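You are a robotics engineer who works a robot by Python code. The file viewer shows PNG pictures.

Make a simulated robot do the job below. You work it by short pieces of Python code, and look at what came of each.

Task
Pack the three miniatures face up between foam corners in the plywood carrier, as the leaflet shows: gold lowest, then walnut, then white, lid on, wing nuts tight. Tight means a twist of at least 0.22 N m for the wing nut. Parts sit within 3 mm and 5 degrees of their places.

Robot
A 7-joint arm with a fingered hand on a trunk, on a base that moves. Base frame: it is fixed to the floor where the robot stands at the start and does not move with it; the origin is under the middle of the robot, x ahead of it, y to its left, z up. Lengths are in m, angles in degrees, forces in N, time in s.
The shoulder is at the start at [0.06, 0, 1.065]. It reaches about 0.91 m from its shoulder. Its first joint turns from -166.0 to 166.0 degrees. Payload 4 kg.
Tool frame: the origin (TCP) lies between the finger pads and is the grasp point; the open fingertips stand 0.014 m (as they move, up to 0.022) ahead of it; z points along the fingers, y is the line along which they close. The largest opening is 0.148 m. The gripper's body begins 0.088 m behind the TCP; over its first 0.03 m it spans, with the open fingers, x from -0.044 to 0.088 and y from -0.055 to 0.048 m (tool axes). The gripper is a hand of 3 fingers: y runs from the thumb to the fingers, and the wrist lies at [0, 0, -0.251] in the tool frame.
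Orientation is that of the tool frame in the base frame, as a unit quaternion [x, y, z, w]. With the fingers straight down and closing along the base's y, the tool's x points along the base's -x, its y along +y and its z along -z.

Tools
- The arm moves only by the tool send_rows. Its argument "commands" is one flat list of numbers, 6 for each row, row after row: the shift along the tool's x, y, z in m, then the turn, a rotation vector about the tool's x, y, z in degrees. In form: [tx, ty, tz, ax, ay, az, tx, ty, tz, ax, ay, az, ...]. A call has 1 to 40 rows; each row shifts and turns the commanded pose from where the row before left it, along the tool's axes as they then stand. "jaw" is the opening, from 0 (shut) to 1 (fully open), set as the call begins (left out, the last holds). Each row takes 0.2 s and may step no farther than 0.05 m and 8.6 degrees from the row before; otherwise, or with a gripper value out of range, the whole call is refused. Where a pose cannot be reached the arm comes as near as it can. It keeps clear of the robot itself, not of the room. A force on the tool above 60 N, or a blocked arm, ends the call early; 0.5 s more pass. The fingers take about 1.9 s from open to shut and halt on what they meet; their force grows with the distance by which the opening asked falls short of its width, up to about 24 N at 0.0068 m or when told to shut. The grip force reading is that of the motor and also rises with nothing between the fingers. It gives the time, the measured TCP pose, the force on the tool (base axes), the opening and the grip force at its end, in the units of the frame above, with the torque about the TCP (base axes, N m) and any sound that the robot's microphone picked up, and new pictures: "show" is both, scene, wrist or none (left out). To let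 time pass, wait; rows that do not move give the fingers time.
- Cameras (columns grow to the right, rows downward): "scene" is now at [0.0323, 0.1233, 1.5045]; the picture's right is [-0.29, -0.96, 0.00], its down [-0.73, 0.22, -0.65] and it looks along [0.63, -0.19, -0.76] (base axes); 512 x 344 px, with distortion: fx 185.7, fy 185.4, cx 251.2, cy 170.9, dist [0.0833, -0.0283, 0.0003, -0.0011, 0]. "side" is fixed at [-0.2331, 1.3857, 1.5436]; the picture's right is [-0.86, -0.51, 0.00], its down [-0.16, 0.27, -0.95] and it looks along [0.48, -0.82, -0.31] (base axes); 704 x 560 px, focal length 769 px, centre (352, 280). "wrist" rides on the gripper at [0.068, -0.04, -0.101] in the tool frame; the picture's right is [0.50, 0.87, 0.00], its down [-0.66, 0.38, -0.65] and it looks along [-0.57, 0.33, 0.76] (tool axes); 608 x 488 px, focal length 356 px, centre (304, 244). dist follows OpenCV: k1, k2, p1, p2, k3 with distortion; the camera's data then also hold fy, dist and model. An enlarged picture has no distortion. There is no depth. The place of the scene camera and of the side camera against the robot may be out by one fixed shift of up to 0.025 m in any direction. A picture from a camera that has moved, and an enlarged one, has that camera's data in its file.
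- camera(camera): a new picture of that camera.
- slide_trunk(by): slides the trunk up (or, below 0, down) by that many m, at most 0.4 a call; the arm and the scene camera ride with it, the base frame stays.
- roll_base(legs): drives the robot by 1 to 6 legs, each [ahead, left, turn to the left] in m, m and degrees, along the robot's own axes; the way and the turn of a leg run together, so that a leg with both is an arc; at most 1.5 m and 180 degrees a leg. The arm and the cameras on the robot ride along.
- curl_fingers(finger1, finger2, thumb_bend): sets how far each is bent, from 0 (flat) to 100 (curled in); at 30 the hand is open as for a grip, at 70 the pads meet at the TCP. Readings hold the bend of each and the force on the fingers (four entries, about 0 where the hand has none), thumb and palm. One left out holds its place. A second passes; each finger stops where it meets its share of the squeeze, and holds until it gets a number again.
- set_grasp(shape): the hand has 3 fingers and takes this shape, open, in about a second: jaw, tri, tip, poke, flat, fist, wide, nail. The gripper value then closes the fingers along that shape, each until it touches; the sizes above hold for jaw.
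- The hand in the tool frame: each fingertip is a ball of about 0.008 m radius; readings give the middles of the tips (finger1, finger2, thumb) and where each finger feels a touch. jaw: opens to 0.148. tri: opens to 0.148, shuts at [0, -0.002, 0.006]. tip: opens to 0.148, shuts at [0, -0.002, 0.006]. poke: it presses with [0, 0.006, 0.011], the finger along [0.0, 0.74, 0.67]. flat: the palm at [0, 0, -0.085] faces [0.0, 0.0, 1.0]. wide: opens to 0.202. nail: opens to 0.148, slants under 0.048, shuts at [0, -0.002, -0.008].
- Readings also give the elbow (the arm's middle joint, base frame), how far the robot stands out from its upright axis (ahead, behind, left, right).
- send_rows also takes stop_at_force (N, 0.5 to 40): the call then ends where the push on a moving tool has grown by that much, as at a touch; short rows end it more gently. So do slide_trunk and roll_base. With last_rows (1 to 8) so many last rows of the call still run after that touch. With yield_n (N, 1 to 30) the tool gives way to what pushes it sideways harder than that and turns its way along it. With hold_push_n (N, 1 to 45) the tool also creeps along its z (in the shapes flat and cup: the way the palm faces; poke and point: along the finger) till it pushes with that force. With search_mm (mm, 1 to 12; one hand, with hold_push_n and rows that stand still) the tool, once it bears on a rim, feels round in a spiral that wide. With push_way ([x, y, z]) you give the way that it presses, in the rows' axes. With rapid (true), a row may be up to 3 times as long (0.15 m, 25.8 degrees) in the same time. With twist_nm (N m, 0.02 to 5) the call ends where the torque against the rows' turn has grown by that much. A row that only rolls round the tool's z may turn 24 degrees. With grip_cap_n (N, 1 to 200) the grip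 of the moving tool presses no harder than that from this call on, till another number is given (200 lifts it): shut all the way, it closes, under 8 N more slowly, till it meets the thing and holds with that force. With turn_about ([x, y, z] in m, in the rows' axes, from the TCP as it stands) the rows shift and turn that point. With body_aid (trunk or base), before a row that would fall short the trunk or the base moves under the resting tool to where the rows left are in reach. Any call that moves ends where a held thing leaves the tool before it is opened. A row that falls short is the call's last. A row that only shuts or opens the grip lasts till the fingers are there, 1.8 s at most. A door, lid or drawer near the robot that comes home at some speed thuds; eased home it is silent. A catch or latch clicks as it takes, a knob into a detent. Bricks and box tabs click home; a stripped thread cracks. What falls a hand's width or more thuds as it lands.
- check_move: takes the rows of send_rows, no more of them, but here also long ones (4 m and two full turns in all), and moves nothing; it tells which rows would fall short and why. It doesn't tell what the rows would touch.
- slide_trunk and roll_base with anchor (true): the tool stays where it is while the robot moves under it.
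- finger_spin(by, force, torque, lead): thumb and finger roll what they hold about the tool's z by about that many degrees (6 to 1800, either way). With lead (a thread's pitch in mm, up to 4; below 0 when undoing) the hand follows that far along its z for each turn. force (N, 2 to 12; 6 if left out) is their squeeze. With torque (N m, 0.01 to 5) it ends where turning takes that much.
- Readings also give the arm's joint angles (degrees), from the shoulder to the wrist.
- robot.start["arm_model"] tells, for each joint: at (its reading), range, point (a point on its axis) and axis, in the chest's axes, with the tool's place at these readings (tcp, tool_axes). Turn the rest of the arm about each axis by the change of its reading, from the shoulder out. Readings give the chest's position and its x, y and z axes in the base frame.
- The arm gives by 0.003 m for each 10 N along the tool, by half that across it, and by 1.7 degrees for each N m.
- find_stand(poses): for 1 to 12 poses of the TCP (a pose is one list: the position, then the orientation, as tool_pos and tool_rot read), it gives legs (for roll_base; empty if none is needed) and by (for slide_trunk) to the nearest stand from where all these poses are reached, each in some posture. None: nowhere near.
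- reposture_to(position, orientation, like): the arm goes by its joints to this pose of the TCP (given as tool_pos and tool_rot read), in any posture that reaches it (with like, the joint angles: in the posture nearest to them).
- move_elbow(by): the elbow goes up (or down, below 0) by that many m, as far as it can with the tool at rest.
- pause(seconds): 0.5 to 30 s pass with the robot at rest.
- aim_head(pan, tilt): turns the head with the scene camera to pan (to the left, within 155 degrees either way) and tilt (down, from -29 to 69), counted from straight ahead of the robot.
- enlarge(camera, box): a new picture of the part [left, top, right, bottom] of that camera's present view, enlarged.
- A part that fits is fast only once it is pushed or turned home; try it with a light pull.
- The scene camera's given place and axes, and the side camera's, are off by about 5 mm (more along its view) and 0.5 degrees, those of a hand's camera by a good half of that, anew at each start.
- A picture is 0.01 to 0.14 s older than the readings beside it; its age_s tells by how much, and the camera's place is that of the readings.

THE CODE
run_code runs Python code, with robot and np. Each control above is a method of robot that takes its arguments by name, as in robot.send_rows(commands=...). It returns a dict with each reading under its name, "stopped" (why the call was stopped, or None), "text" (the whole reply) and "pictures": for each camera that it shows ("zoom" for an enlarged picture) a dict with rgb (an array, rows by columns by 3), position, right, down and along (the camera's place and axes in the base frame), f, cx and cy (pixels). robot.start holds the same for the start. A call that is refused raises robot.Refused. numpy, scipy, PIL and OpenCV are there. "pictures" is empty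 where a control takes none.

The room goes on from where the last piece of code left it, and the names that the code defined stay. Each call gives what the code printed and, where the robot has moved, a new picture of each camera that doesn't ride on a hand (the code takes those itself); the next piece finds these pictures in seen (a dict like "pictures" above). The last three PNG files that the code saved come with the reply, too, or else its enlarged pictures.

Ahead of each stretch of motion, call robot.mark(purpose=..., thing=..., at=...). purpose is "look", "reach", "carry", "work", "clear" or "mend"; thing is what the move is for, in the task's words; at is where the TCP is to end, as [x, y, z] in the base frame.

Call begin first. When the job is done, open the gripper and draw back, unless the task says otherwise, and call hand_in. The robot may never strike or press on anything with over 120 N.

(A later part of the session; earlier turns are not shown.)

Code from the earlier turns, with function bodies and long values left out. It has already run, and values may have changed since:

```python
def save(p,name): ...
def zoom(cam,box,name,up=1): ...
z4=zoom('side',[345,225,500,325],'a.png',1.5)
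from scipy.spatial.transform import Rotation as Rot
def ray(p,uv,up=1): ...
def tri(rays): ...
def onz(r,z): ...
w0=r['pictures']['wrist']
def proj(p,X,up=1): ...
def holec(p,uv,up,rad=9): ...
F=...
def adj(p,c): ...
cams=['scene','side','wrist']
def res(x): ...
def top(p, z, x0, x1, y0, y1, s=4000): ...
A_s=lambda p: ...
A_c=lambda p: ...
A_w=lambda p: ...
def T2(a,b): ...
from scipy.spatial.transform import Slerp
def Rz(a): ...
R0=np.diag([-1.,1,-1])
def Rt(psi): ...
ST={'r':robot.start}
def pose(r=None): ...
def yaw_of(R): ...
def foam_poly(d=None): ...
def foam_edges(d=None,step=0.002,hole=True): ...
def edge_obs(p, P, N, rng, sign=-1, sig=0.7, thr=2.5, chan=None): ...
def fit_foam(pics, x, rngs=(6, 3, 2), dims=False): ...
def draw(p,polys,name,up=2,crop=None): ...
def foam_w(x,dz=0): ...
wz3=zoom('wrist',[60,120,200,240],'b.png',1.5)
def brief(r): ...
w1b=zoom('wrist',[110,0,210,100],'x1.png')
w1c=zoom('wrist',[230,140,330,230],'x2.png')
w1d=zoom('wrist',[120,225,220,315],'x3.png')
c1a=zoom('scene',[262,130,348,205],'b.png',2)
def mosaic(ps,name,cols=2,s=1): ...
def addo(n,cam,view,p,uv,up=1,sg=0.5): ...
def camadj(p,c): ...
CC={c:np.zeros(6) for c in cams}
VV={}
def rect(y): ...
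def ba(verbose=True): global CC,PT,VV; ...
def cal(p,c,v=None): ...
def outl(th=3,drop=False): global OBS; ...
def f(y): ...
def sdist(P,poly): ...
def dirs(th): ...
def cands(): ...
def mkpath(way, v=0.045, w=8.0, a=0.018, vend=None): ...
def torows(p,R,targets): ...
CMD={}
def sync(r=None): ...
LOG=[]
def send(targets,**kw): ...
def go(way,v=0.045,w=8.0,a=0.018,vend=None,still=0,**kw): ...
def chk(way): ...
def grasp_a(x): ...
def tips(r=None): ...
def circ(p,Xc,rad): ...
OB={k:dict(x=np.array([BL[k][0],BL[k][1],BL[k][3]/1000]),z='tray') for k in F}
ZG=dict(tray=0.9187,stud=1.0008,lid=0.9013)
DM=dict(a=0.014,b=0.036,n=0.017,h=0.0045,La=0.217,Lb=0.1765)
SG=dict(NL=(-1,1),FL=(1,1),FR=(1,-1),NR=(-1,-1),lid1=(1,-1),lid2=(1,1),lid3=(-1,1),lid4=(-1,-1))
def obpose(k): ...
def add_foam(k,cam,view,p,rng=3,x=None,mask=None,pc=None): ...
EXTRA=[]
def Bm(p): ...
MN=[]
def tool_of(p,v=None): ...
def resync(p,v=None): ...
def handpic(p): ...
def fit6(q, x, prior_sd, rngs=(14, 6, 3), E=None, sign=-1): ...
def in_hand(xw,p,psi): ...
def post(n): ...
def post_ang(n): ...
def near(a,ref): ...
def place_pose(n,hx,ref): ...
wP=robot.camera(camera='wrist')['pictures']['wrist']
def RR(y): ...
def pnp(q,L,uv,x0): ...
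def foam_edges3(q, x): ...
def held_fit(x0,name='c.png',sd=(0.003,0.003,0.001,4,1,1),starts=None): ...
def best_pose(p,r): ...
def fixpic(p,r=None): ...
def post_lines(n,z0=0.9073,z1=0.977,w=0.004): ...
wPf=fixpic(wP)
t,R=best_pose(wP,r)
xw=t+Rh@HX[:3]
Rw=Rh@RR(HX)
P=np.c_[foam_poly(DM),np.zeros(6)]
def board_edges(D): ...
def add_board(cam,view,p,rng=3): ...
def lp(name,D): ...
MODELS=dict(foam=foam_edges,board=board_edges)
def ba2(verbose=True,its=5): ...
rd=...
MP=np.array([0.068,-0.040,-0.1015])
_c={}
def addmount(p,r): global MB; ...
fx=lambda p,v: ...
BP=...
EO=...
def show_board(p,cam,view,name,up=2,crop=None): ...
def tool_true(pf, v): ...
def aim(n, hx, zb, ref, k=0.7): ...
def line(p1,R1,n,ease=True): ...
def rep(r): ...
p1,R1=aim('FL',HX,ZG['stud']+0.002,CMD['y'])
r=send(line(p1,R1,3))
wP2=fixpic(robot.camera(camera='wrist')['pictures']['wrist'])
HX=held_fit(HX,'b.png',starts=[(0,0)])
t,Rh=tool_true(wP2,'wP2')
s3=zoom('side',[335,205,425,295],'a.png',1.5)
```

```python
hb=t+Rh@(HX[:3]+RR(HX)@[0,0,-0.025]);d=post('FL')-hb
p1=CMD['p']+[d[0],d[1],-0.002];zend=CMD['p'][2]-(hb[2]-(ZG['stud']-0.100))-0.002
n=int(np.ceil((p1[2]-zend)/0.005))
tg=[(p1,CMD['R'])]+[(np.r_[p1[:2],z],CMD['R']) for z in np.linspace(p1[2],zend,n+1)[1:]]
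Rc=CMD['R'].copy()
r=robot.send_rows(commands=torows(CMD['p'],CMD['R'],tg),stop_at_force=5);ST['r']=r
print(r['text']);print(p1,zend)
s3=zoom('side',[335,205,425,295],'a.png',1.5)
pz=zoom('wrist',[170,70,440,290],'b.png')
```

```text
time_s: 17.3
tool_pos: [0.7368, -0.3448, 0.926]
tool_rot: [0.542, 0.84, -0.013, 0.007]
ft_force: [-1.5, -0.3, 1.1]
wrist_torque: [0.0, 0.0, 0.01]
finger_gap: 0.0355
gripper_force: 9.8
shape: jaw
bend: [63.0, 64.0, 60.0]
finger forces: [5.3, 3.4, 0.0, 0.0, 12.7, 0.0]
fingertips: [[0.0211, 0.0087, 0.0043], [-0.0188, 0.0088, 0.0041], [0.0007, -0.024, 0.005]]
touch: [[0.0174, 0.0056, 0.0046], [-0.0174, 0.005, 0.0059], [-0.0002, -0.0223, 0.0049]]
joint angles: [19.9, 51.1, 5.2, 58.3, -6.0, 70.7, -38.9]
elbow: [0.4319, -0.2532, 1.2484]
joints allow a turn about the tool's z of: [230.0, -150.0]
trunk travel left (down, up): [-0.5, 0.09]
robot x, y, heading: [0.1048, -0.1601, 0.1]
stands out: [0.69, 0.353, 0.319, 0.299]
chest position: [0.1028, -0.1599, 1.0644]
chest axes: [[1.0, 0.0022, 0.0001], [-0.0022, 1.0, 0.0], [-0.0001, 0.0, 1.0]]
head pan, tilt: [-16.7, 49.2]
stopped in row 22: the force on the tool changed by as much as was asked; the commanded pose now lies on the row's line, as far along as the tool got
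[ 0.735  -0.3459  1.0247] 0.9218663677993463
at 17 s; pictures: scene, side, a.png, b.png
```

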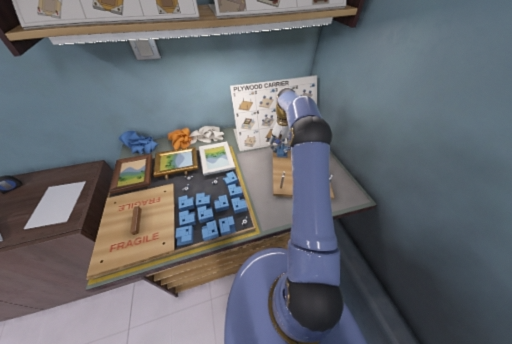

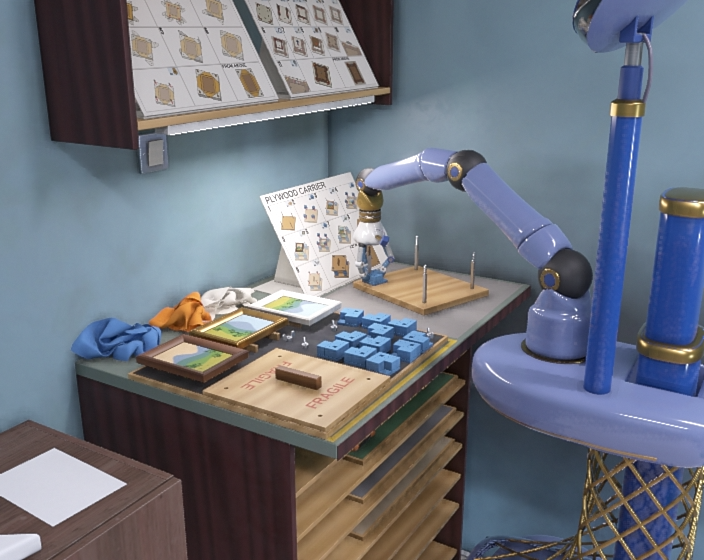

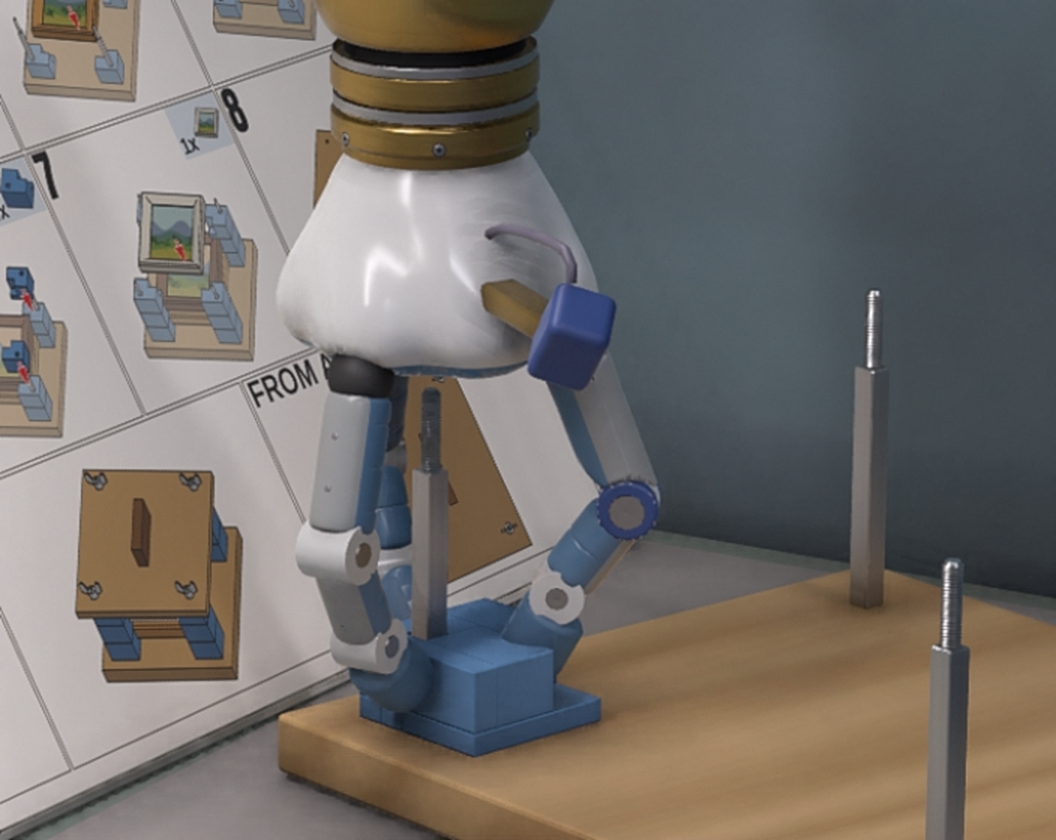

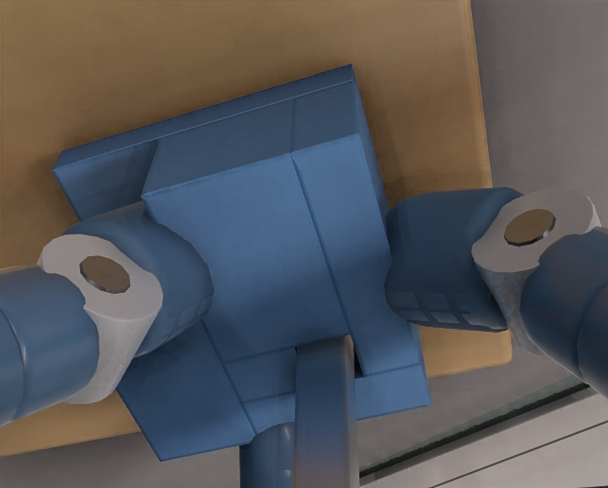

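```python
def after_stop(r,xy,R):
    CMD['p']=np.r_[xy[:2],r['tool_pos'][2]];CMD['R']=R;CMD['y']=yaw_of(R)
after_stop(r,p1,Rc)
def go(way,v=0.045,w=8.0,a=0.018,vend=None,still=0,first=0,tilt=None,**kw):
    # tilt: hand-frame lean wanted at the end (default upright); the lean blends over the middle of the path
    tg=mkpath([(*CMD['p'],CMD['y'])]+list(way),v,w,a,vend);n=len(tg)
    t0=Rot.from_matrix(Rz(-CMD['y'])@CMD['R']@R0).as_rotvec();t1=np.zeros(3) if tilt is None else Rot.from_matrix(tilt).as_rotvec()
    k=np.clip((np.arange(1,n+1)/n-0.25)/0.5,0,1) if n>5 else np.arange(1,n+1)/n
    tg=[(q,Rz(y)@Rot.from_rotvec(t0+(t1-t0)*kk).as_matrix()@R0) for (q,y),kk in zip(tg,k)]
    tg=[(CMD['p'],CMD['R'])]*first+tg+[tg[-1]]*still
    r=send(tg,**kw)
    if not r['stopped']: CMD['y']=way[-1][3]
    rep(r);return r
def finger_pts(c,psi,rs,ztip):
    out=[]
    for az,r_ in zip((150,30,270),rs):
        d=np.array([np.cos(np.radians(psi+az)),np.sin(np.radians(psi+az)),0]);sl=np.radians(np.interp(r_,[0.008,0.034,0.082,0.109],[55,38,-11,-30]))
        out.append([np.r_[c[:2],ztip]+d*(r_+0.0012+s_*np.sin(sl))+[0,0,s_*np.cos(sl)] for s_ in np.linspace(0,0.022,8)])
    return np.array(out)
def clear(c,psi,rs,ztip,others):
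    res={}
    for i,P in enumerate(finger_pts(c,psi,rs,ztip)):
        for k in others:
            x=obpose(k);L=((P-x[:3])@Rz(x[3]));d=np.maximum(sdist(L[:,:2],foam_poly(DM))[0],0);e=np.hypot(d,np.maximum(L[:,2],0)).min()-0.0097
            if e<0.006: res[i,k]=round(e*1000,1)
    return res
def grasp_b(x,flip=False):
    # third finger on the end face v=b (or u=b), two others on the opposite faces
    c=np.array([0.011,0.018,0]);c=c[[1,0,2]] if flip else c
    return x[:3]+Rz(x[3])@c,x[3]+(0 if flip else 90)
LEFT=[k for k in F if k!='G']
x=obpose('A');g,az=grasp_b(x);psi=az-270
print(g,psi,clear(g,psi,[0.042]*3,ZG['tray']-0.006,LEFT))
robot.mark(purpose='clear',thing='foam corner',at=[float(CMD['p'][0]),float(CMD['p'][1]),1.035])
p0=CMD['p'];y0=CMD['y']
r=send([(p0,CMD['R'])],jaw=0.46);rep(r)
robot.mark(purpose='reach',thing='foam corner',at=[float(g[0]),float(g[1]),0.919])
r=go([(p0[0],p0[1],1.05,y0,0.028),(g[0]+0.03,g[1]-0.05,1.03,psi,0.08),(g[0],g[1],0.985,psi,0.02),(g[0],g[1],0.955,psi)])
wA=fixpic(robot.camera(camera='wrist')['pictures']['wrist']);print(r['fingertips'])
draw(cal(wA,'wrist'),[foam_w(obpose(k)) for k in 'ABDE'],'a.png',1.5)
s3=zoom('side',[335,225,455,315],'b.png',1.5)
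```

```text
[0.4384 0.1234 0.9187] -94.89185474484577 {(0, 'A'): np.float64(2.7), (1, 'A'): np.float64(2.6)}
t 19.2 stop None p [ 0.7362 -0.3458  0.9251] err [ 1.2  0.1 -0.9] rot [-0.07 -0.16  0.13] F [0.4, 0.3, 0.6] T [-0.02, 0.01, 0.01] gap 0.0668 ff [0.0, 0.0, 0.0, 0.1, 0.0, 0.0]
t 23.6 stop None p [0.4377 0.1241 0.9559] err [-0.7  0.7  0.9] rot [-0.17 -0.16  0.27] F [-1.0, 0.7, -0.1] T [-0.02, -0.01, -0.01] gap 0.0668 ff [0.0, 0.0, 0.1, 0.0, 0.0, 0.0]
[[0.0366, 0.0209, 0.0059], [-0.0363, 0.0206, 0.006], [0.0001, -0.043, 0.0063]]
at 24 s; pictures: scene, side, a.png, b.png
```

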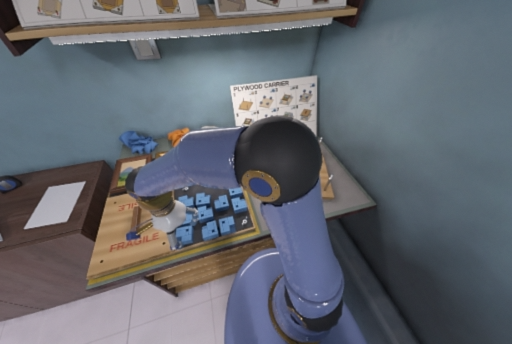

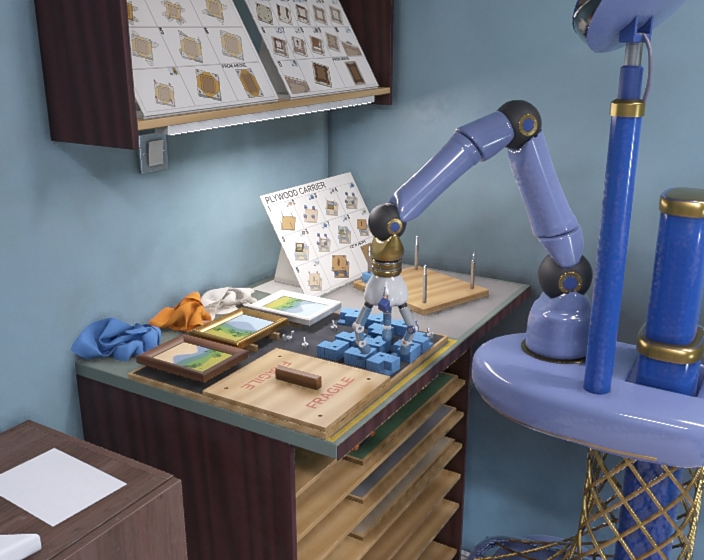

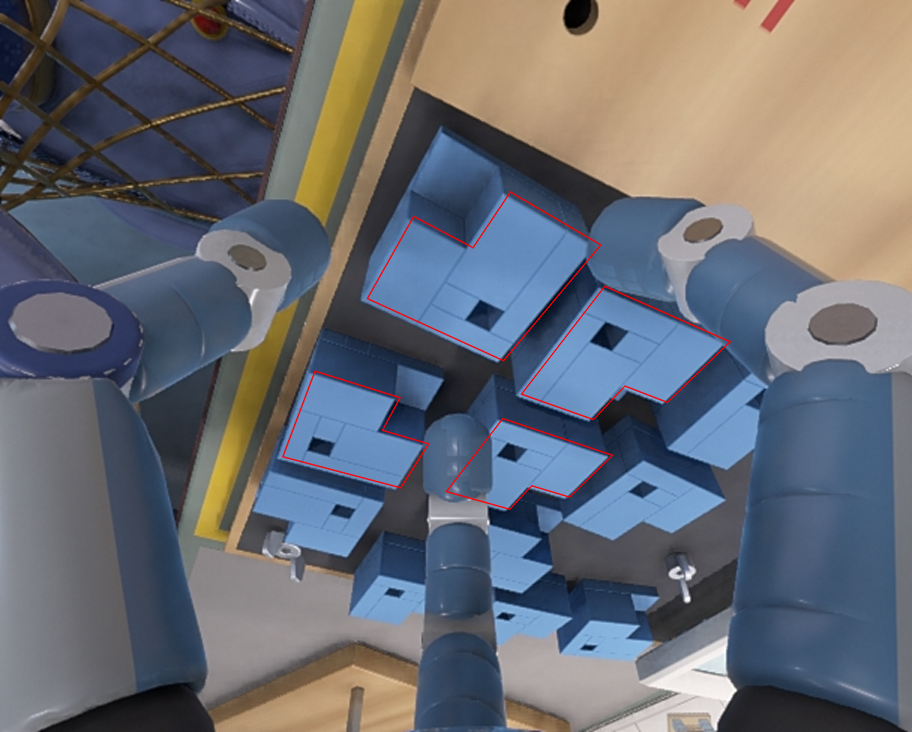

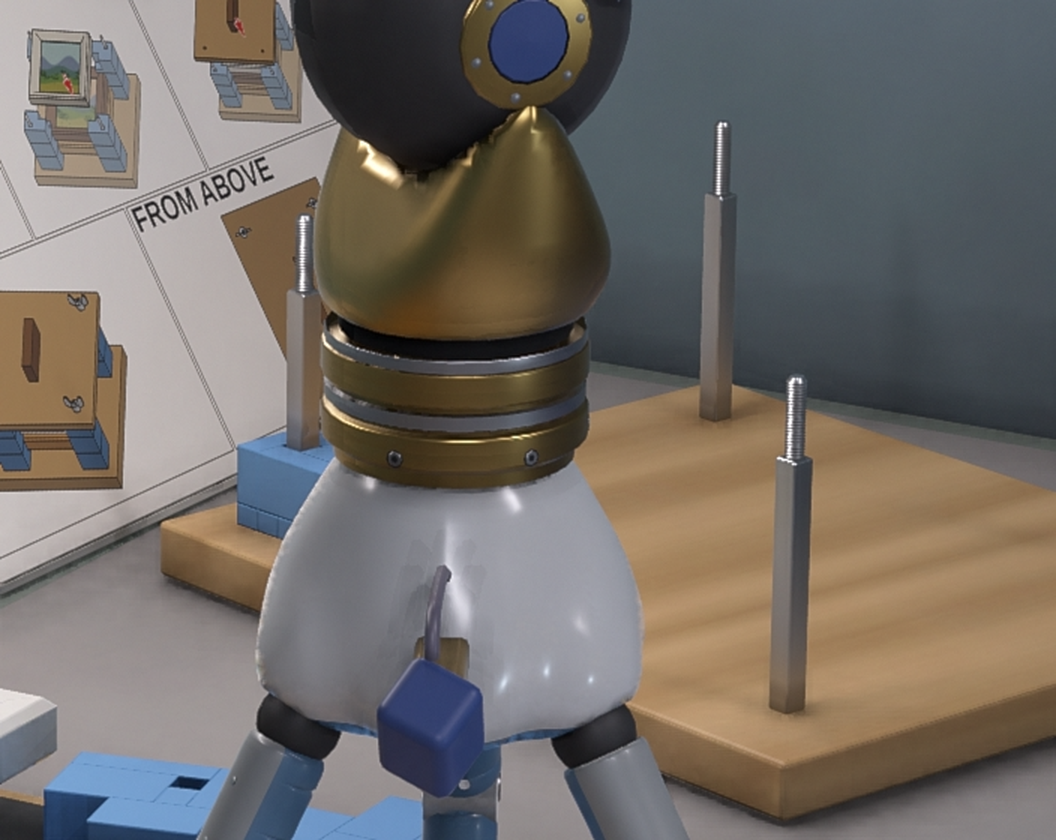

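```python
def view_foam(v,pf,ks,rngs=(6,2.5),verbose=1):
    global EO
    for rng in rngs:
        EO=[o for o in EO if not(o['view']==v and o.get('model','foam')=='foam' and o['kind']=='edge')]
        ns=[int(add_foam(k,'wrist',v,pf,rng)) for k in ks];ba2(verbose if rng==rngs[-1] else 0,3)
    return ns
print(view_foam('wA',wA,'ABDEF'))
t,Rh=tool_true(wA,'wA');err=t-CMD['p'];print('err',err)
x=obpose('A');g,az=grasp_b(x);psi=az-270
tg=np.r_[g[:2]-0.6*err[:2],ZG['tray']-0.0003]
r=go([(tg[0],tg[1],0.94,psi,0.005),(*tg,psi)],a=0.012)
bend=lambda r_:30+(0.082-r_)/0.00185
r=robot.curl_fingers(finger1=bend(0.0381-0.0028),finger2=bend(0.0381-0.0028),thumb_bend=bend(0.026-0.0025));ST['r']=r
for k in ['time_s','stopped','ft_force','finger_gap','gripper_force','bend','finger forces','fingertips','touch']: print(k,r.get(k))
HX=held_fit(in_hand(x,pose()[0],psi),'a.png')
print(in_hand(x,pose()[0],psi))
```

```text
wrist [-0.73 -1.22  1.09 -1.14  4.96  1.48] [0.45 1.95 2.21 0.75 0.9  0.82]
wA [ 0.33 -0.31  0.38  0.4   0.48  0.08] res 0.17
{'tray': 0.9186, 'stud': 1.0007, 'lid': 0.9015} {'a': 0.01407, 'b': 0.03607, 'n': 0.01706, 'h': 0.00447, 'La': 0.21592, 'Lb': 0.17603, 'mb': 0.03147, 'Hs': 0.10035} car [  0.6075  -0.3879   1.0007 -20.4644]
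[71, 72, 72, 55, 72]
err [0.0001 0.0011 0.0006]
t 24.6 stop None p [0.4392 0.1241 0.9191] err [2.2 1.1 0.8] rot [-0.17 -0.16  0.19] F [-0.4, 0.0, 0.2] T [0.02, 0.04, -0.01] gap 0.0668 ff [0.0, 0.1, 0.0, 0.0, 0.0, 0.0]
time_s 25.9
stopped None
ft_force [0.4, 0.9, -0.2]
finger_gap 0.0386
gripper_force 4.5
bend [55.0, 54.0, 61.0]
finger forces [3.1, 2.7, 0.1, 0.1, 3.0, 0.0]
fingertips [[0.0316, 0.0194, 0.0055], [-0.0306, 0.0185, 0.0067], [0.0001, -0.0246, 0.0056]]
touch [[0.0251, 0.019, 0.0059], [-0.0252, 0.0196, 0.0062], [0.0, -0.0193, 0.0053]]
held [11.5  17.34 -0.07] [180.12  -0.52   1.06] 86 0.26
[  0.0116   0.0159  -0.0008 180.       0.       0.    ]
at 26 s; pictures: scene, side, a.png
```

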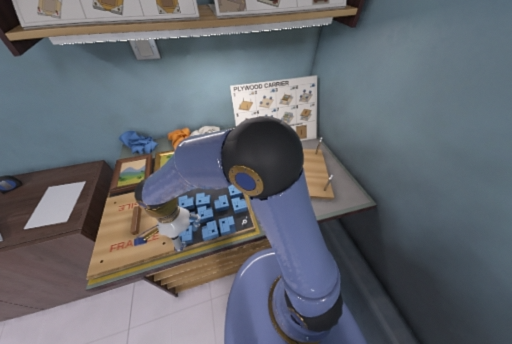

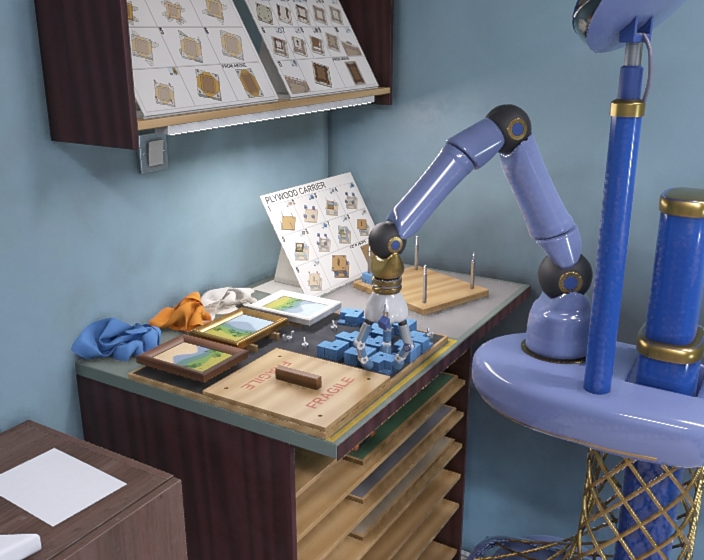

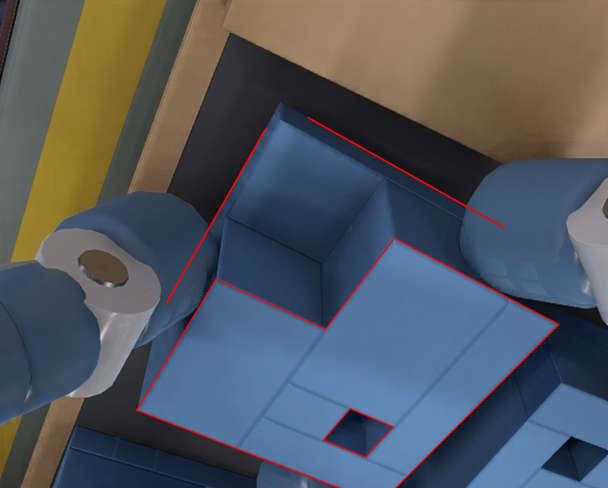

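```python
def held_fit(x0,name='c.png',sd=(0.003,0.003,0.001,4,1,1),starts=None):
    x0=np.array(x0,float);c=proj(handpic(w0),x0[:3]+RR(x0)@[0.011,0.011,-0.008])[0]
    p=robot.enlarge(camera='wrist',box=[int(c[0]-150),int(c[1]-120),int(c[0]+150),int(c[1]+120)])['pictures']['zoom'];q=handpic(p);best=None
    E=foam_edges3(q,x0)
    for dx,dy in starts or [(0,0)]+[(0.002*np.cos(t),0.002*np.sin(t)) for t in np.arange(6)*np.pi/3]:
        o=fit6(q,x0+[dx,dy,0,0,0,0],sd,(10,6,3,2),E,sign=0)
        if best is None or o[1]>best[1]: best=o
    x,n,e,R=best
    P=np.c_[foam_poly(DM),np.zeros(6)];h=DM['h'];Hh=np.array([(-h,-h,0),(-h,h,0),(h,h,0),(h,-h,0)])
    if name: draw(q,[P@R.T+x[:3],Hh@R.T+x[:3]]+[(E[i:i+14,:3])@R.T+x[:3] for i in range(72,len(E),14)],name,1)
    print('held',np.round(x[:3]*1000,2),np.round(x[3:],2),n,round(e,2));return x
NV=[0]
def carry(n,hx):
    global HX,wH,vH
    hx=hx.copy();hx[4:]=0
    p1,R1=aim(n,hx,ZG['stud']+0.005,None);psi=near(yaw_of(R1),CMD['y']);p0=CMD['p'];y0=CMD['y']
    robot.mark(purpose='carry',thing='foam corner',at=[float(p1[0]),float(p1[1]),float(0.925+0.025*len(STACK[n]))])
    d=p1[:2]-p0[:2];L=np.linalg.norm(d);k=np.clip((p0[1]+0.17)/(p0[1]-p1[1]),0.3,0.6);m=p0[:2]+d*k
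    r=go([(p0[0],p0[1],0.985,y0,0.035),(m[0],m[1],1.05,y0+(psi-y0)*k,0.06),(p1[0],p1[1],1.052,psi,0.018),(*p1,psi)],vend=0.008)
    return hover_look(n,hx)
def hover_look(n,hx):
    global HX,wH,vH,EO
    NV[0]+=1;vH='h%d'%NV[0];wH=fixpic(robot.camera(camera='wrist')['pictures']['wrist'])
    for rng in (5,2.5):
        EO=[o for o in EO if o['view']!=vH];nb=add_board('wrist',vH,wH,rng);ba2(0 if rng>3 else 1,2)
    HX=held_fit(hx,'b.png');t,Rh=tool_true(wH,vH);hb=t+Rh@(HX[:3]+RR(HX)@[0,0,-0.025])
    Rw=Rh@RR(HX);print('board pts',nb,'hole-post mm',np.round((hb-post(n))*1000,2),'ang',np.degrees(np.arctan2(Rw[1,0],Rw[0,0]))-post_ang(n),'lean',np.degrees(Rw[:2,2]))
    show_board(wH,'wrist',vH,'a.png',1.5)
STACK=dict(FL=['G'],FR=[],NL=[],NR=[])
carry('FR',HX)
```

```text
t 30.8 stop None p [ 0.6689 -0.4925  1.0313] err [ 3.2 -1.2  0.6] rot [-0.13  0.19  0.13] F [0.1, -0.1, 0.9] T [0.0, 0.0, -0.02] gap 0.0363 ff [2.7, 2.6, 0.1, 0.0, 2.1, 0.0]
wrist [-0.89 -1.42  1.06 -1.13  5.05  1.38] [0.4  1.93 2.21 0.75 0.88 0.78]
h1 [-0.05 -0.39 -0.06  0.34 -0.06  0.07] res 0.12
{'tray': 0.9185, 'stud': 1.0006, 'lid': 0.9013} {'a': 0.01408, 'b': 0.03608, 'n': 0.01706, 'h': 0.00447, 'La': 0.21596, 'Lb': 0.17608, 'mb': 0.03148, 'Hs': 0.10037} car [  0.6074  -0.3882   1.0006 -20.457 ]
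held [11.67 20.64 -1.38] [180.06  -3.34   0.67] 78 0.34
board pts 52 hole-post mm [ 4.79 -0.78  4.59] ang 0.01900279733388288 lean [ 3.0707 -1.7224]
at 31 s; pictures: scene, side, b.png, a.png
```

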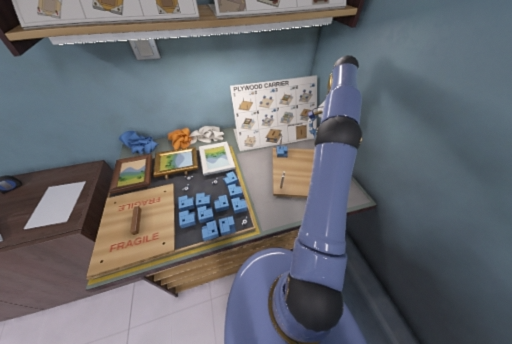

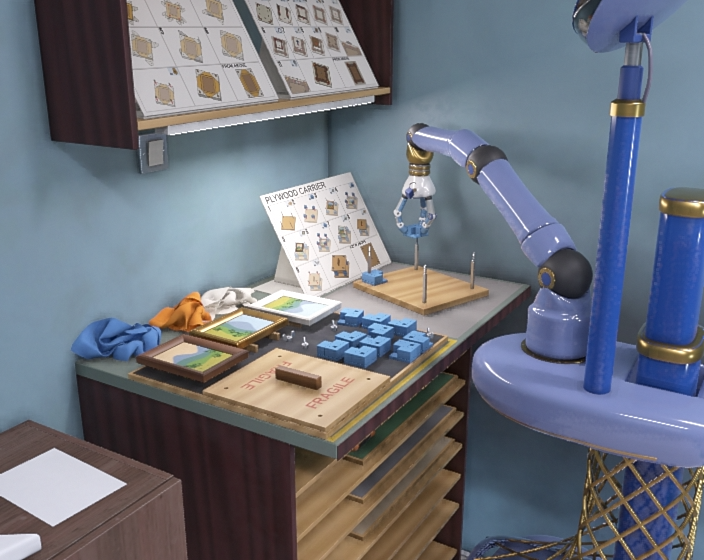

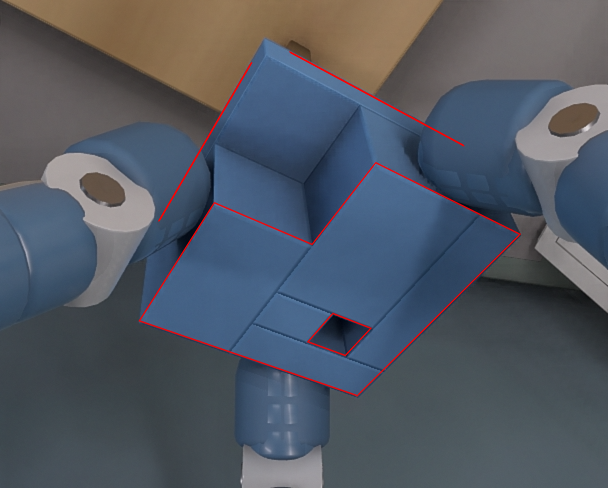

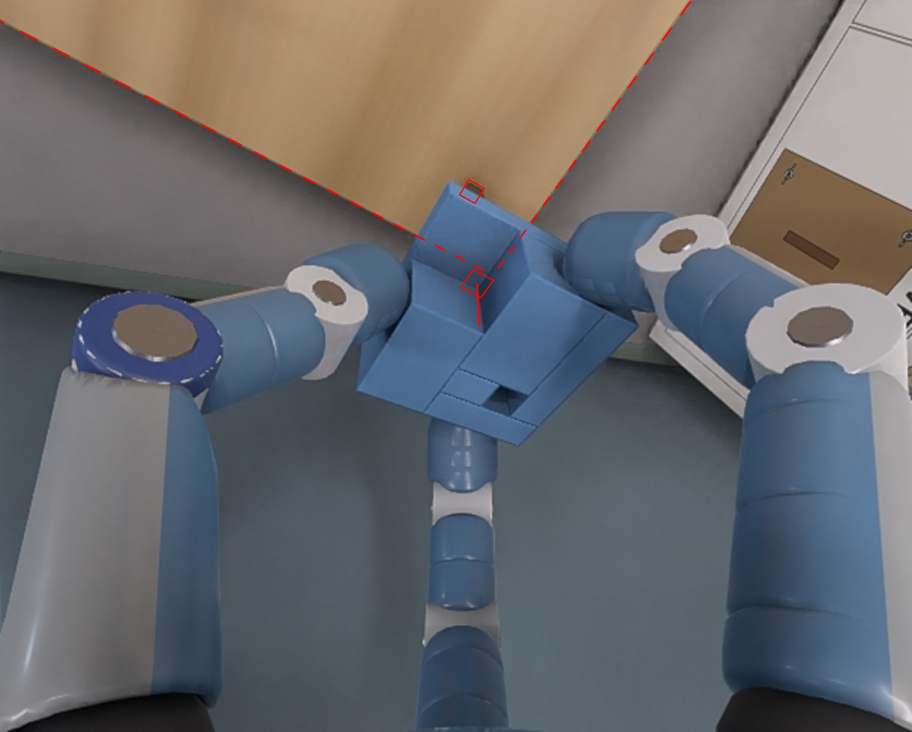

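```python
def hole_state(n):
    t,Rh=tool_true(wH,vH);hb=t+Rh@(HX[:3]+RR(HX)@[0,0,-0.025]);return t,Rh,hb,Rh@RR(HX)
def corr(n,zb,k=1.0):
    # new commanded pose: the present one, changed by what the view says is wrong
    t,Rh,hb,Rw=hole_state(n)
    rv=Rot.from_matrix(Rz(post_ang(n))@Rw.T).as_rotvec()*[k,k,1];dR=Rot.from_rotvec(rv).as_matrix()
    t1=np.r_[post(n)[:2],zb]-dR@(hb-t)
    return CMD['p']+(t1-t),dR@CMD['R']
def centre(n):
    p1,R1=corr(n,ZG['stud']+0.0022,0.9);r=send(line(p1,R1,3));rep(r);hover_look(n,HX)
def slide_down(n,force=5):
    global r
    p1,R1=corr(n,ZG['stud']+0.0012,0.0);zb=ZG['stud']-0.100+0.025*len(STACK[n]);zend=p1[2]-(ZG['stud']+0.0012-zb)-0.003
    m=int(np.ceil((p1[2]-zend)/0.005));tg=[(p1,R1)]+[(np.r_[p1[:2],z],R1) for z in np.linspace(p1[2],zend,m+1)[1:]]
    r=robot.send_rows(commands=torows(CMD['p'],CMD['R'],tg),stop_at_force=force);ST['r']=r
    if r['stopped']: after_stop(r,p1,R1)
    else: CMD['p']=tg[-1][0];CMD['R']=R1;CMD['y']=yaw_of(R1)
    rep(r);hx=held_fit(HX,'c.png',sd=(0.003,0.003,0.003,4,2,2));p,R=pose(r);Rh=R@R0;top_=p+Rh@hx[:3];Rw=Rh@RR(hx)
    print('top above its place mm %.1f'%((top_[2]-zb-0.025)*1000),'xy',np.round((top_-post(n))[:2]*1000,1),'ang %.1f'%(np.degrees(np.arctan2(Rw[1,0],Rw[0,0]))-post_ang(n)),'lean',np.degrees(Rw[:2,2]))
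    return (top_[2]-zb-0.025)
centre('FR')
t,Rh,hb,Rw=hole_state('FR')
if np.linalg.norm((hb-post('FR'))[:2])<0.0025 and np.linalg.norm(Rw[:2,2])<0.03: slide_down('FR')
```

```text
t 31.8 stop None p [ 0.6616 -0.4905  1.0266] err [ 1.9 -0.7 -0.6] rot [ 0.2  -0.12  0.17] F [-0.2, -0.4, 0.2] T [-0.01, -0.04, -0.01] gap 0.0362 ff [2.6, 2.8, 0.0, 0.0, 2.2, 0.1]
wrist [-0.92 -1.51  0.99 -1.12  5.03  1.4 ] [0.38 1.88 2.16 0.75 0.87 0.76]
h2 [ 0.12 -0.27 -0.06  0.24  0.11  0.11] res 0.12
{'tray': 0.9185, 'stud': 1.0005, 'lid': 0.9013} {'a': 0.01408, 'b': 0.03608, 'n': 0.01706, 'h': 0.00447, 'La': 0.21598, 'Lb': 0.17611, 'mb': 0.03148, 'Hs': 0.10038} car [  0.6073  -0.3882   1.0005 -20.4589]
held [11.54 20.57 -1.34] [180.03  -3.62   0.8 ] 79 0.34
board pts 51 hole-post mm [-0.47  0.33  1.1 ] ang 0.0412124260678155 lean [ 0.206  -0.6138]
t 36.6 stop None p [ 0.6606 -0.4897  0.9216] err [ 0.5  0.4 -1.5] rot [ 0.04 -0.09  0.21] F [-0.8, 0.4, 3.9] T [-0.04, -0.08, -0.03] gap 0.0351 ff [3.0, 3.2, 0.0, 0.1, 2.2, 0.0]
held [11.71 21.78  0.71] [180.27  -2.47   0.43] 61 0.21
top above its place mm -1.9 xy [-0.9  0.2] ang 0.3 lean [-0.6932  0.2426]
at 37 s; pictures: scene, side, b.png, a.png, c.png
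```

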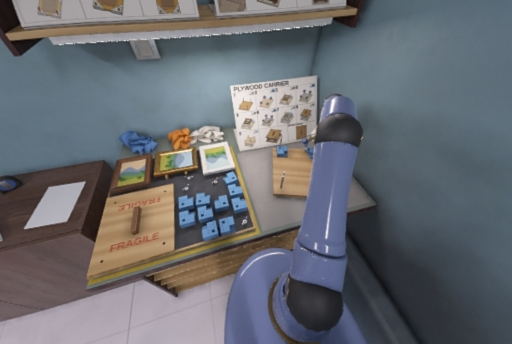

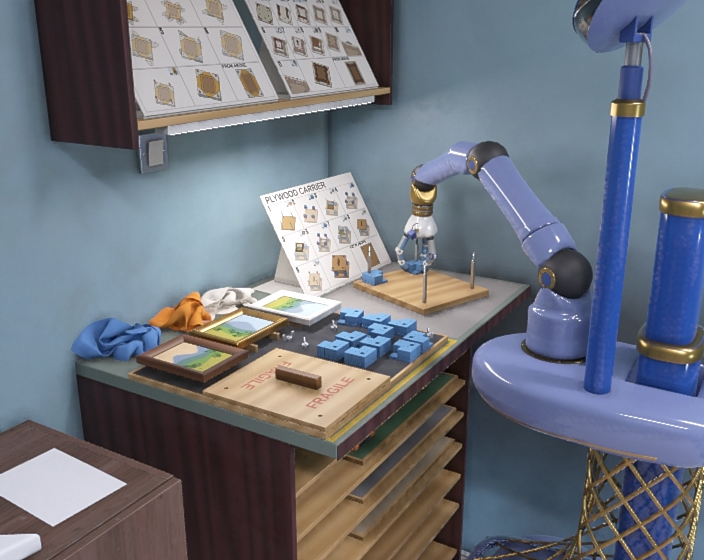

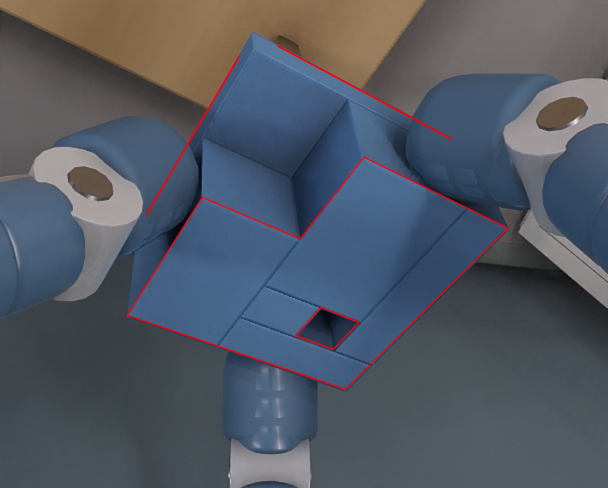

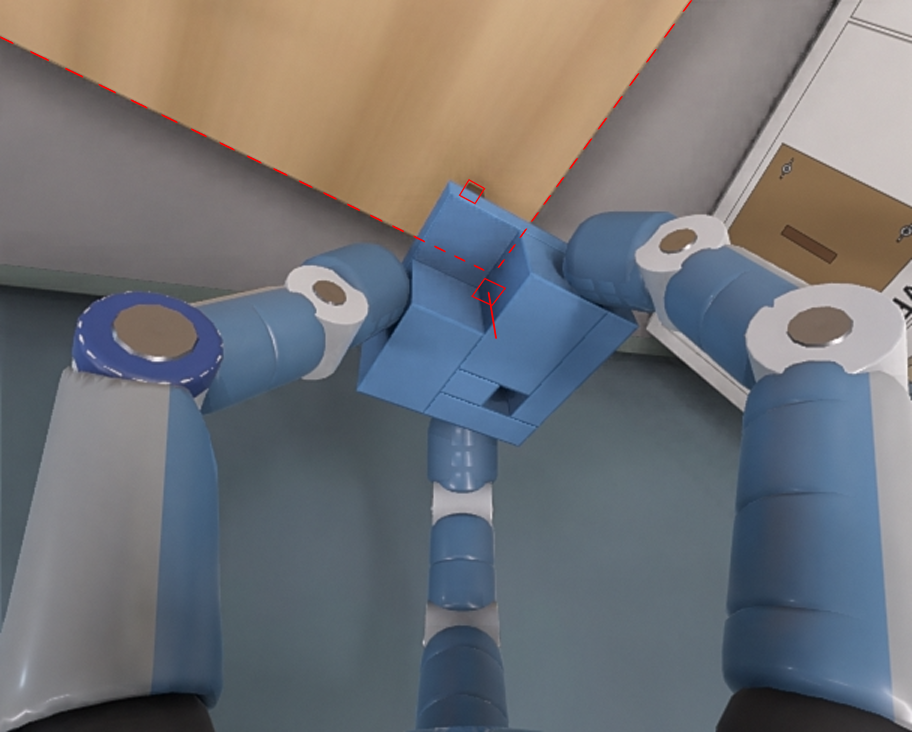

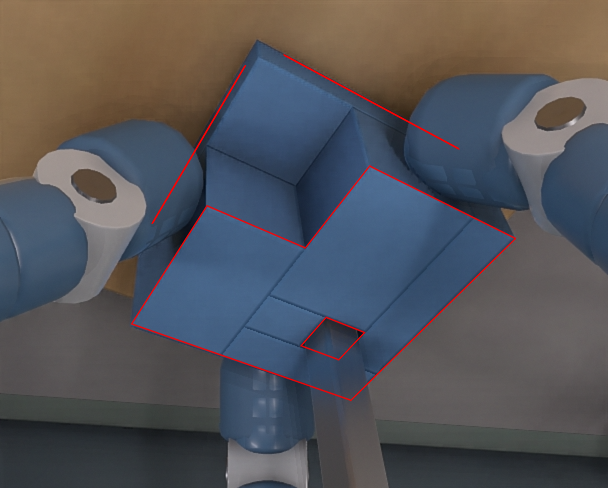

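```python
STACK['FR'].append('A');LEFT.remove('A')
FAZ=dict(f1=150,f2=30,th=270)
def plan(k,mode,fing,flip=False):
    x=obpose(k)
    if mode=='a': g,az=grasp_a(x),x[3]+45
    else: g,az=grasp_b(x,flip)
    return g,near(az-FAZ[fing],-90)
order=[('B','a','f2'),('C','a','f2'),('H','b','f2',True),('D','a','f1'),('E','a','f2'),('F','a','f2'),('I','b','th'),('J','a','f2'),('K','a','f2'),('L','a','f1')]
rem=list(LEFT)
for o in order:
    rem.remove(o[0]);g,psi=plan(*o);print(o,np.round(g,3),round(psi),clear(g,psi,[0.033 if o[1]=='a' else 0.042]*3,ZG['tray']-0.007,rem))
def release_and_reach(o,open_=0.35):
    global r,wR
    g,psi=plan(*o);p0=CMD['p'];y0=CMD['y']=near(CMD['y'],-90)
    robot.mark(purpose='clear',thing='foam corner',at=[float(p0[0]),float(p0[1]),1.035])
    r=send([(p0,CMD['R'])],jaw=open_)
    robot.mark(purpose='reach',thing='foam corner',at=[float(g[0]),float(g[1]),0.918])
    m=g[:2]+(p0[:2]-g[:2])*0.15
    r=go([(p0[0],p0[1],1.05,y0,0.028),(m[0],m[1],1.035,psi+(y0-psi)*0.1,0.08),(g[0],g[1],0.985,psi,0.02),(g[0],g[1],0.955,psi)])
    wR=fixpic(robot.camera(camera='wrist')['pictures']['wrist'])
    draw(cal(wR,'wrist'),[foam_w(obpose(k)) for k in LEFT if np.linalg.norm(obpose(k)[:2]-g[:2])<0.1],'a.png',1.5)
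release_and_reach(order[0],0.46)
s3=zoom('side',[345,225,500,325],'b.png',1.3)
```

```text
('B', 'a', 'f2') [0.499 0.116 0.918] -75 {(1, 'E'): np.float64(4.9)}
('C', 'a', 'f2') [0.567 0.116 0.918] -75 {}
('H', 'b', 'f2', True) [ 0.428 -0.021  0.918] -211 {(2, 'D'): np.float64(-9.7)}
('D', 'a', 'f1') [0.43  0.034 0.918] -104 {}
('E', 'a', 'f2') [0.499 0.052 0.918] -75 {(1, 'F'): np.float64(0.6), (1, 'I'): np.float64(4.1)}
('F', 'a', 'f2') [0.561 0.054 0.918] -82 {}
('I', 'b', 'th') [ 0.531 -0.01   0.918] -181 {}
('J', 'a', 'f2') [ 0.499 -0.076  0.918] -75 {}
('K', 'a', 'f2') [ 0.567 -0.076  0.918] -75 {}
('L', 'a', 'f1') [ 0.634 -0.082  0.918] -93 {}
t 42.4 stop None p [0.5001 0.1155 0.9542] err [ 1.  -0.3 -0.8] rot [ 0.02 -0.16 -0.14] F [0.0, -0.4, -0.3] T [0.0, 0.0, 0.0] gap 0.0682 ff [0.0, 0.0, 0.0, 0.0, 0.1, 0.0]
at 42 s; pictures: scene, side, a.png, b.png
```

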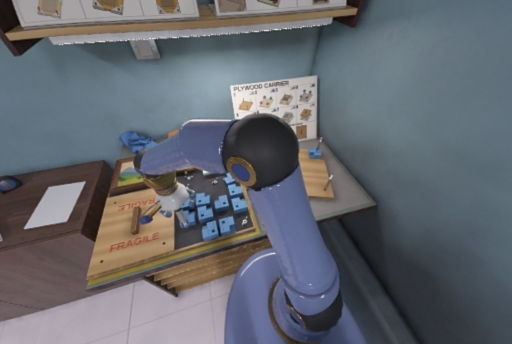

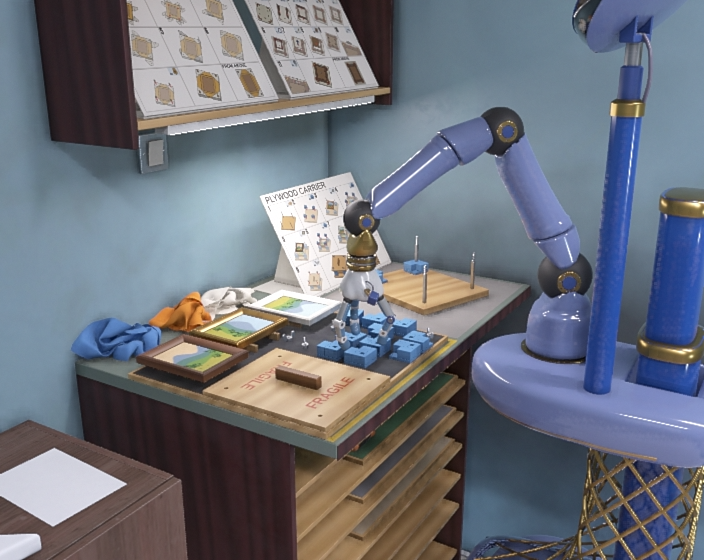

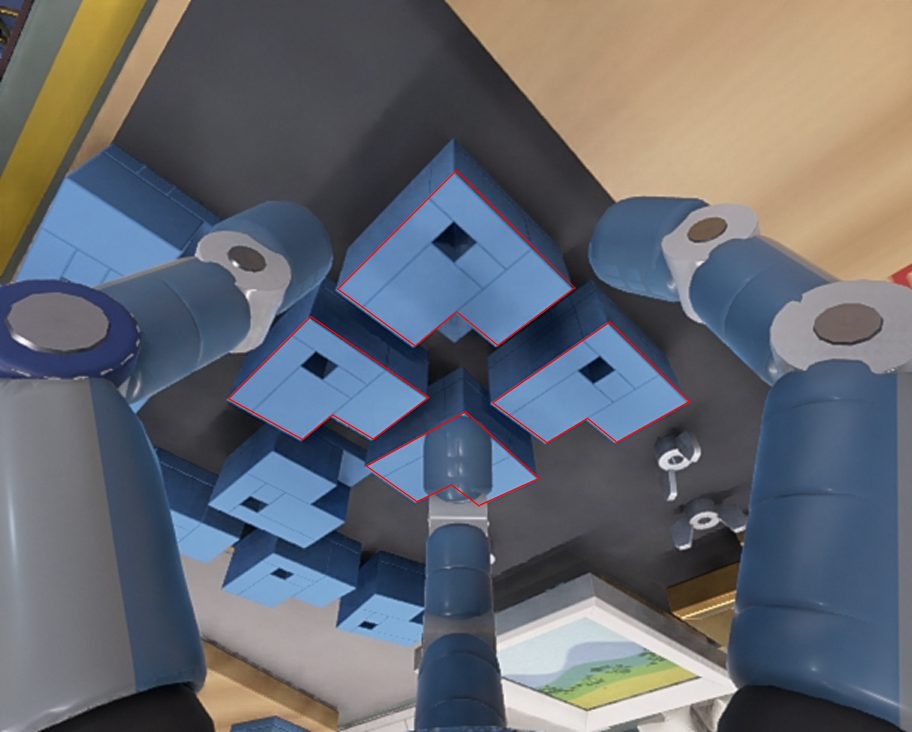

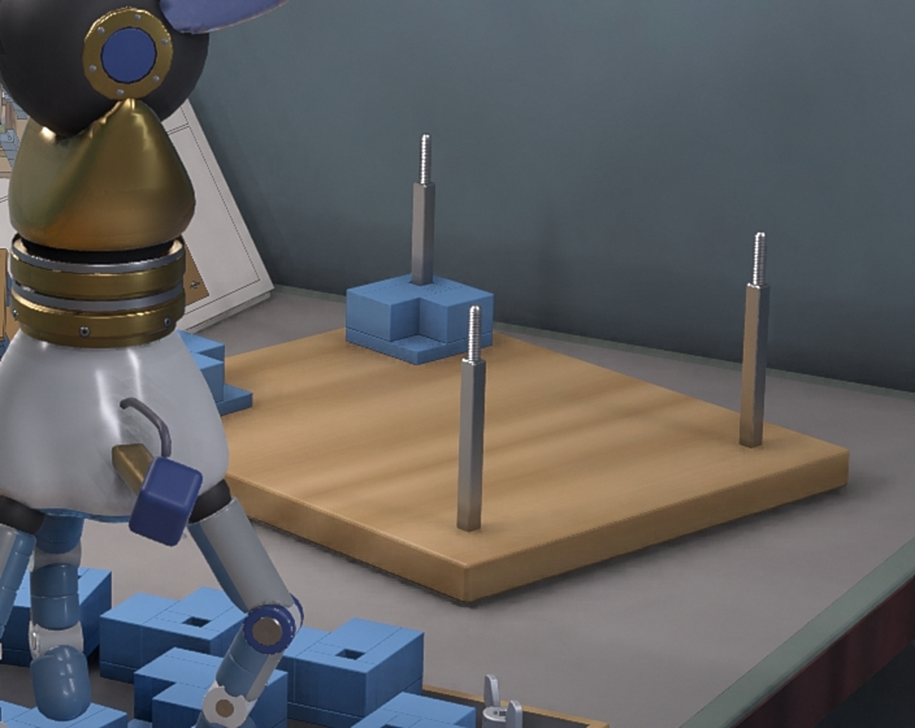

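```python
def pick(o,pre=None,depth=0.0068):
    global r,HX
    k,mode=o[:2];g,psi=plan(*o);NV[0]+=1;v='r%d'%NV[0]
    view_foam(v,wR,[j for j in LEFT if np.linalg.norm(obpose(j)[:2]-g[:2])<0.1],verbose=0)
    t,Rh=tool_true(wR,v);err=t-CMD['p'];x=obpose(k);g,psi=plan(*o);psi=near(psi,CMD['y'])
    tg=np.r_[g[:2]-0.8*err[:2],ZG['tray']-depth+0.006-0.5*err[2]];print('view',np.round(VV[v]*1000,1),'err',np.round(err*1000,1))
    r=go([(tg[0],tg[1],0.94,psi,0.005),(*tg,psi)],a=0.010,jaw=pre or (0.34 if mode=='a' else 0.46))
    if mode=='a': r=send([(CMD['p'],CMD['R'])],jaw=0.238)
    else:
        b_={f:bend(0.026-0.0015 if f==o[2] else 0.0381-0.0028) for f in FAZ}
        r=robot.curl_fingers(finger1=b_['f1'],finger2=b_['f2'],thumb_bend=b_['th']);ST['r']=r
    print('gap',r['finger_gap'],'ff',r['finger forces'],r['fingertips'])
    x0=in_hand(x,pose()[0],psi);HX=held_fit(x0,'c.png');print('expected',np.round(x0[:3]*1000,1),x0[3]);LEFT.remove(k)
    ff=np.array(r['finger forces'])[[0,1,4]]
    return ff.min()>0.8 and np.linalg.norm(HX[:3]-x0[:3])<0.004
if pick(order[0]): carry('NL',HX)
```

```text
view [ 0.4 -0.3 -0.2  0.1  0.5  0.2] err [ 1.2  0.4 -0.6]
t 43.7 stop None p [0.4977 0.1163 0.9178] err [-0.3  1.  -0.2] rot [ 0.02 -0.16  0.32] F [0.2, 0.1, 0.2] T [-0.01, 0.03, 0.03] gap 0.0464 ff [0.0, 0.1, 0.0, 0.0, 0.0, 0.1]
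gap 0.0372 ff [5.7, 5.8, 0.0, 0.1, 6.1, 0.1] [[0.0224, 0.0129, 0.0052], [-0.0205, 0.0115, 0.0048], [0.0003, -0.024, 0.0049]]
held [-5.99 -2.29  2.26] [-16.89  -0.3    0.25] 84 0.2
expected [-5.3 -2.6  0.7] -15.0
t 48.5 stop None p [ 0.5406 -0.2746  1.0295] err [ 1.9 -0.4  1.2] rot [-0.24  0.09  0.23] F [1.4, -0.1, 0.0] T [0.04, 0.0, -0.03] gap 0.0372 ff [5.3, 6.1, 0.0, 0.0, 7.0, 0.0]
wrist [-1.01 -1.64  0.97 -1.07  5.35  1.23] [0.36 1.88 2.15 0.69 0.81 0.69]
h4 [ 0.06 -0.13  0.04  0.2   0.1   0.02] res 0.09
{'tray': 0.9185, 'stud': 1.0005, 'lid': 0.9013} {'a': 0.01407, 'b': 0.03608, 'n': 0.01706, 'h': 0.00447, 'La': 0.21591, 'Lb': 0.17605, 'mb': 0.03147, 'Hs': 0.10035} car [  0.6072  -0.3882   1.0005 -20.4421]
held [-5.53 -2.82  2.44] [-16.65  -0.64   1.08] 71 0.24
board pts 51 hole-post mm [1.34 0.03 6.45] ang 0.42229162791639396 lean [ 0.6517 -0.9599]
at 48 s; pictures: scene, side, c.png, b.png, a.png
```

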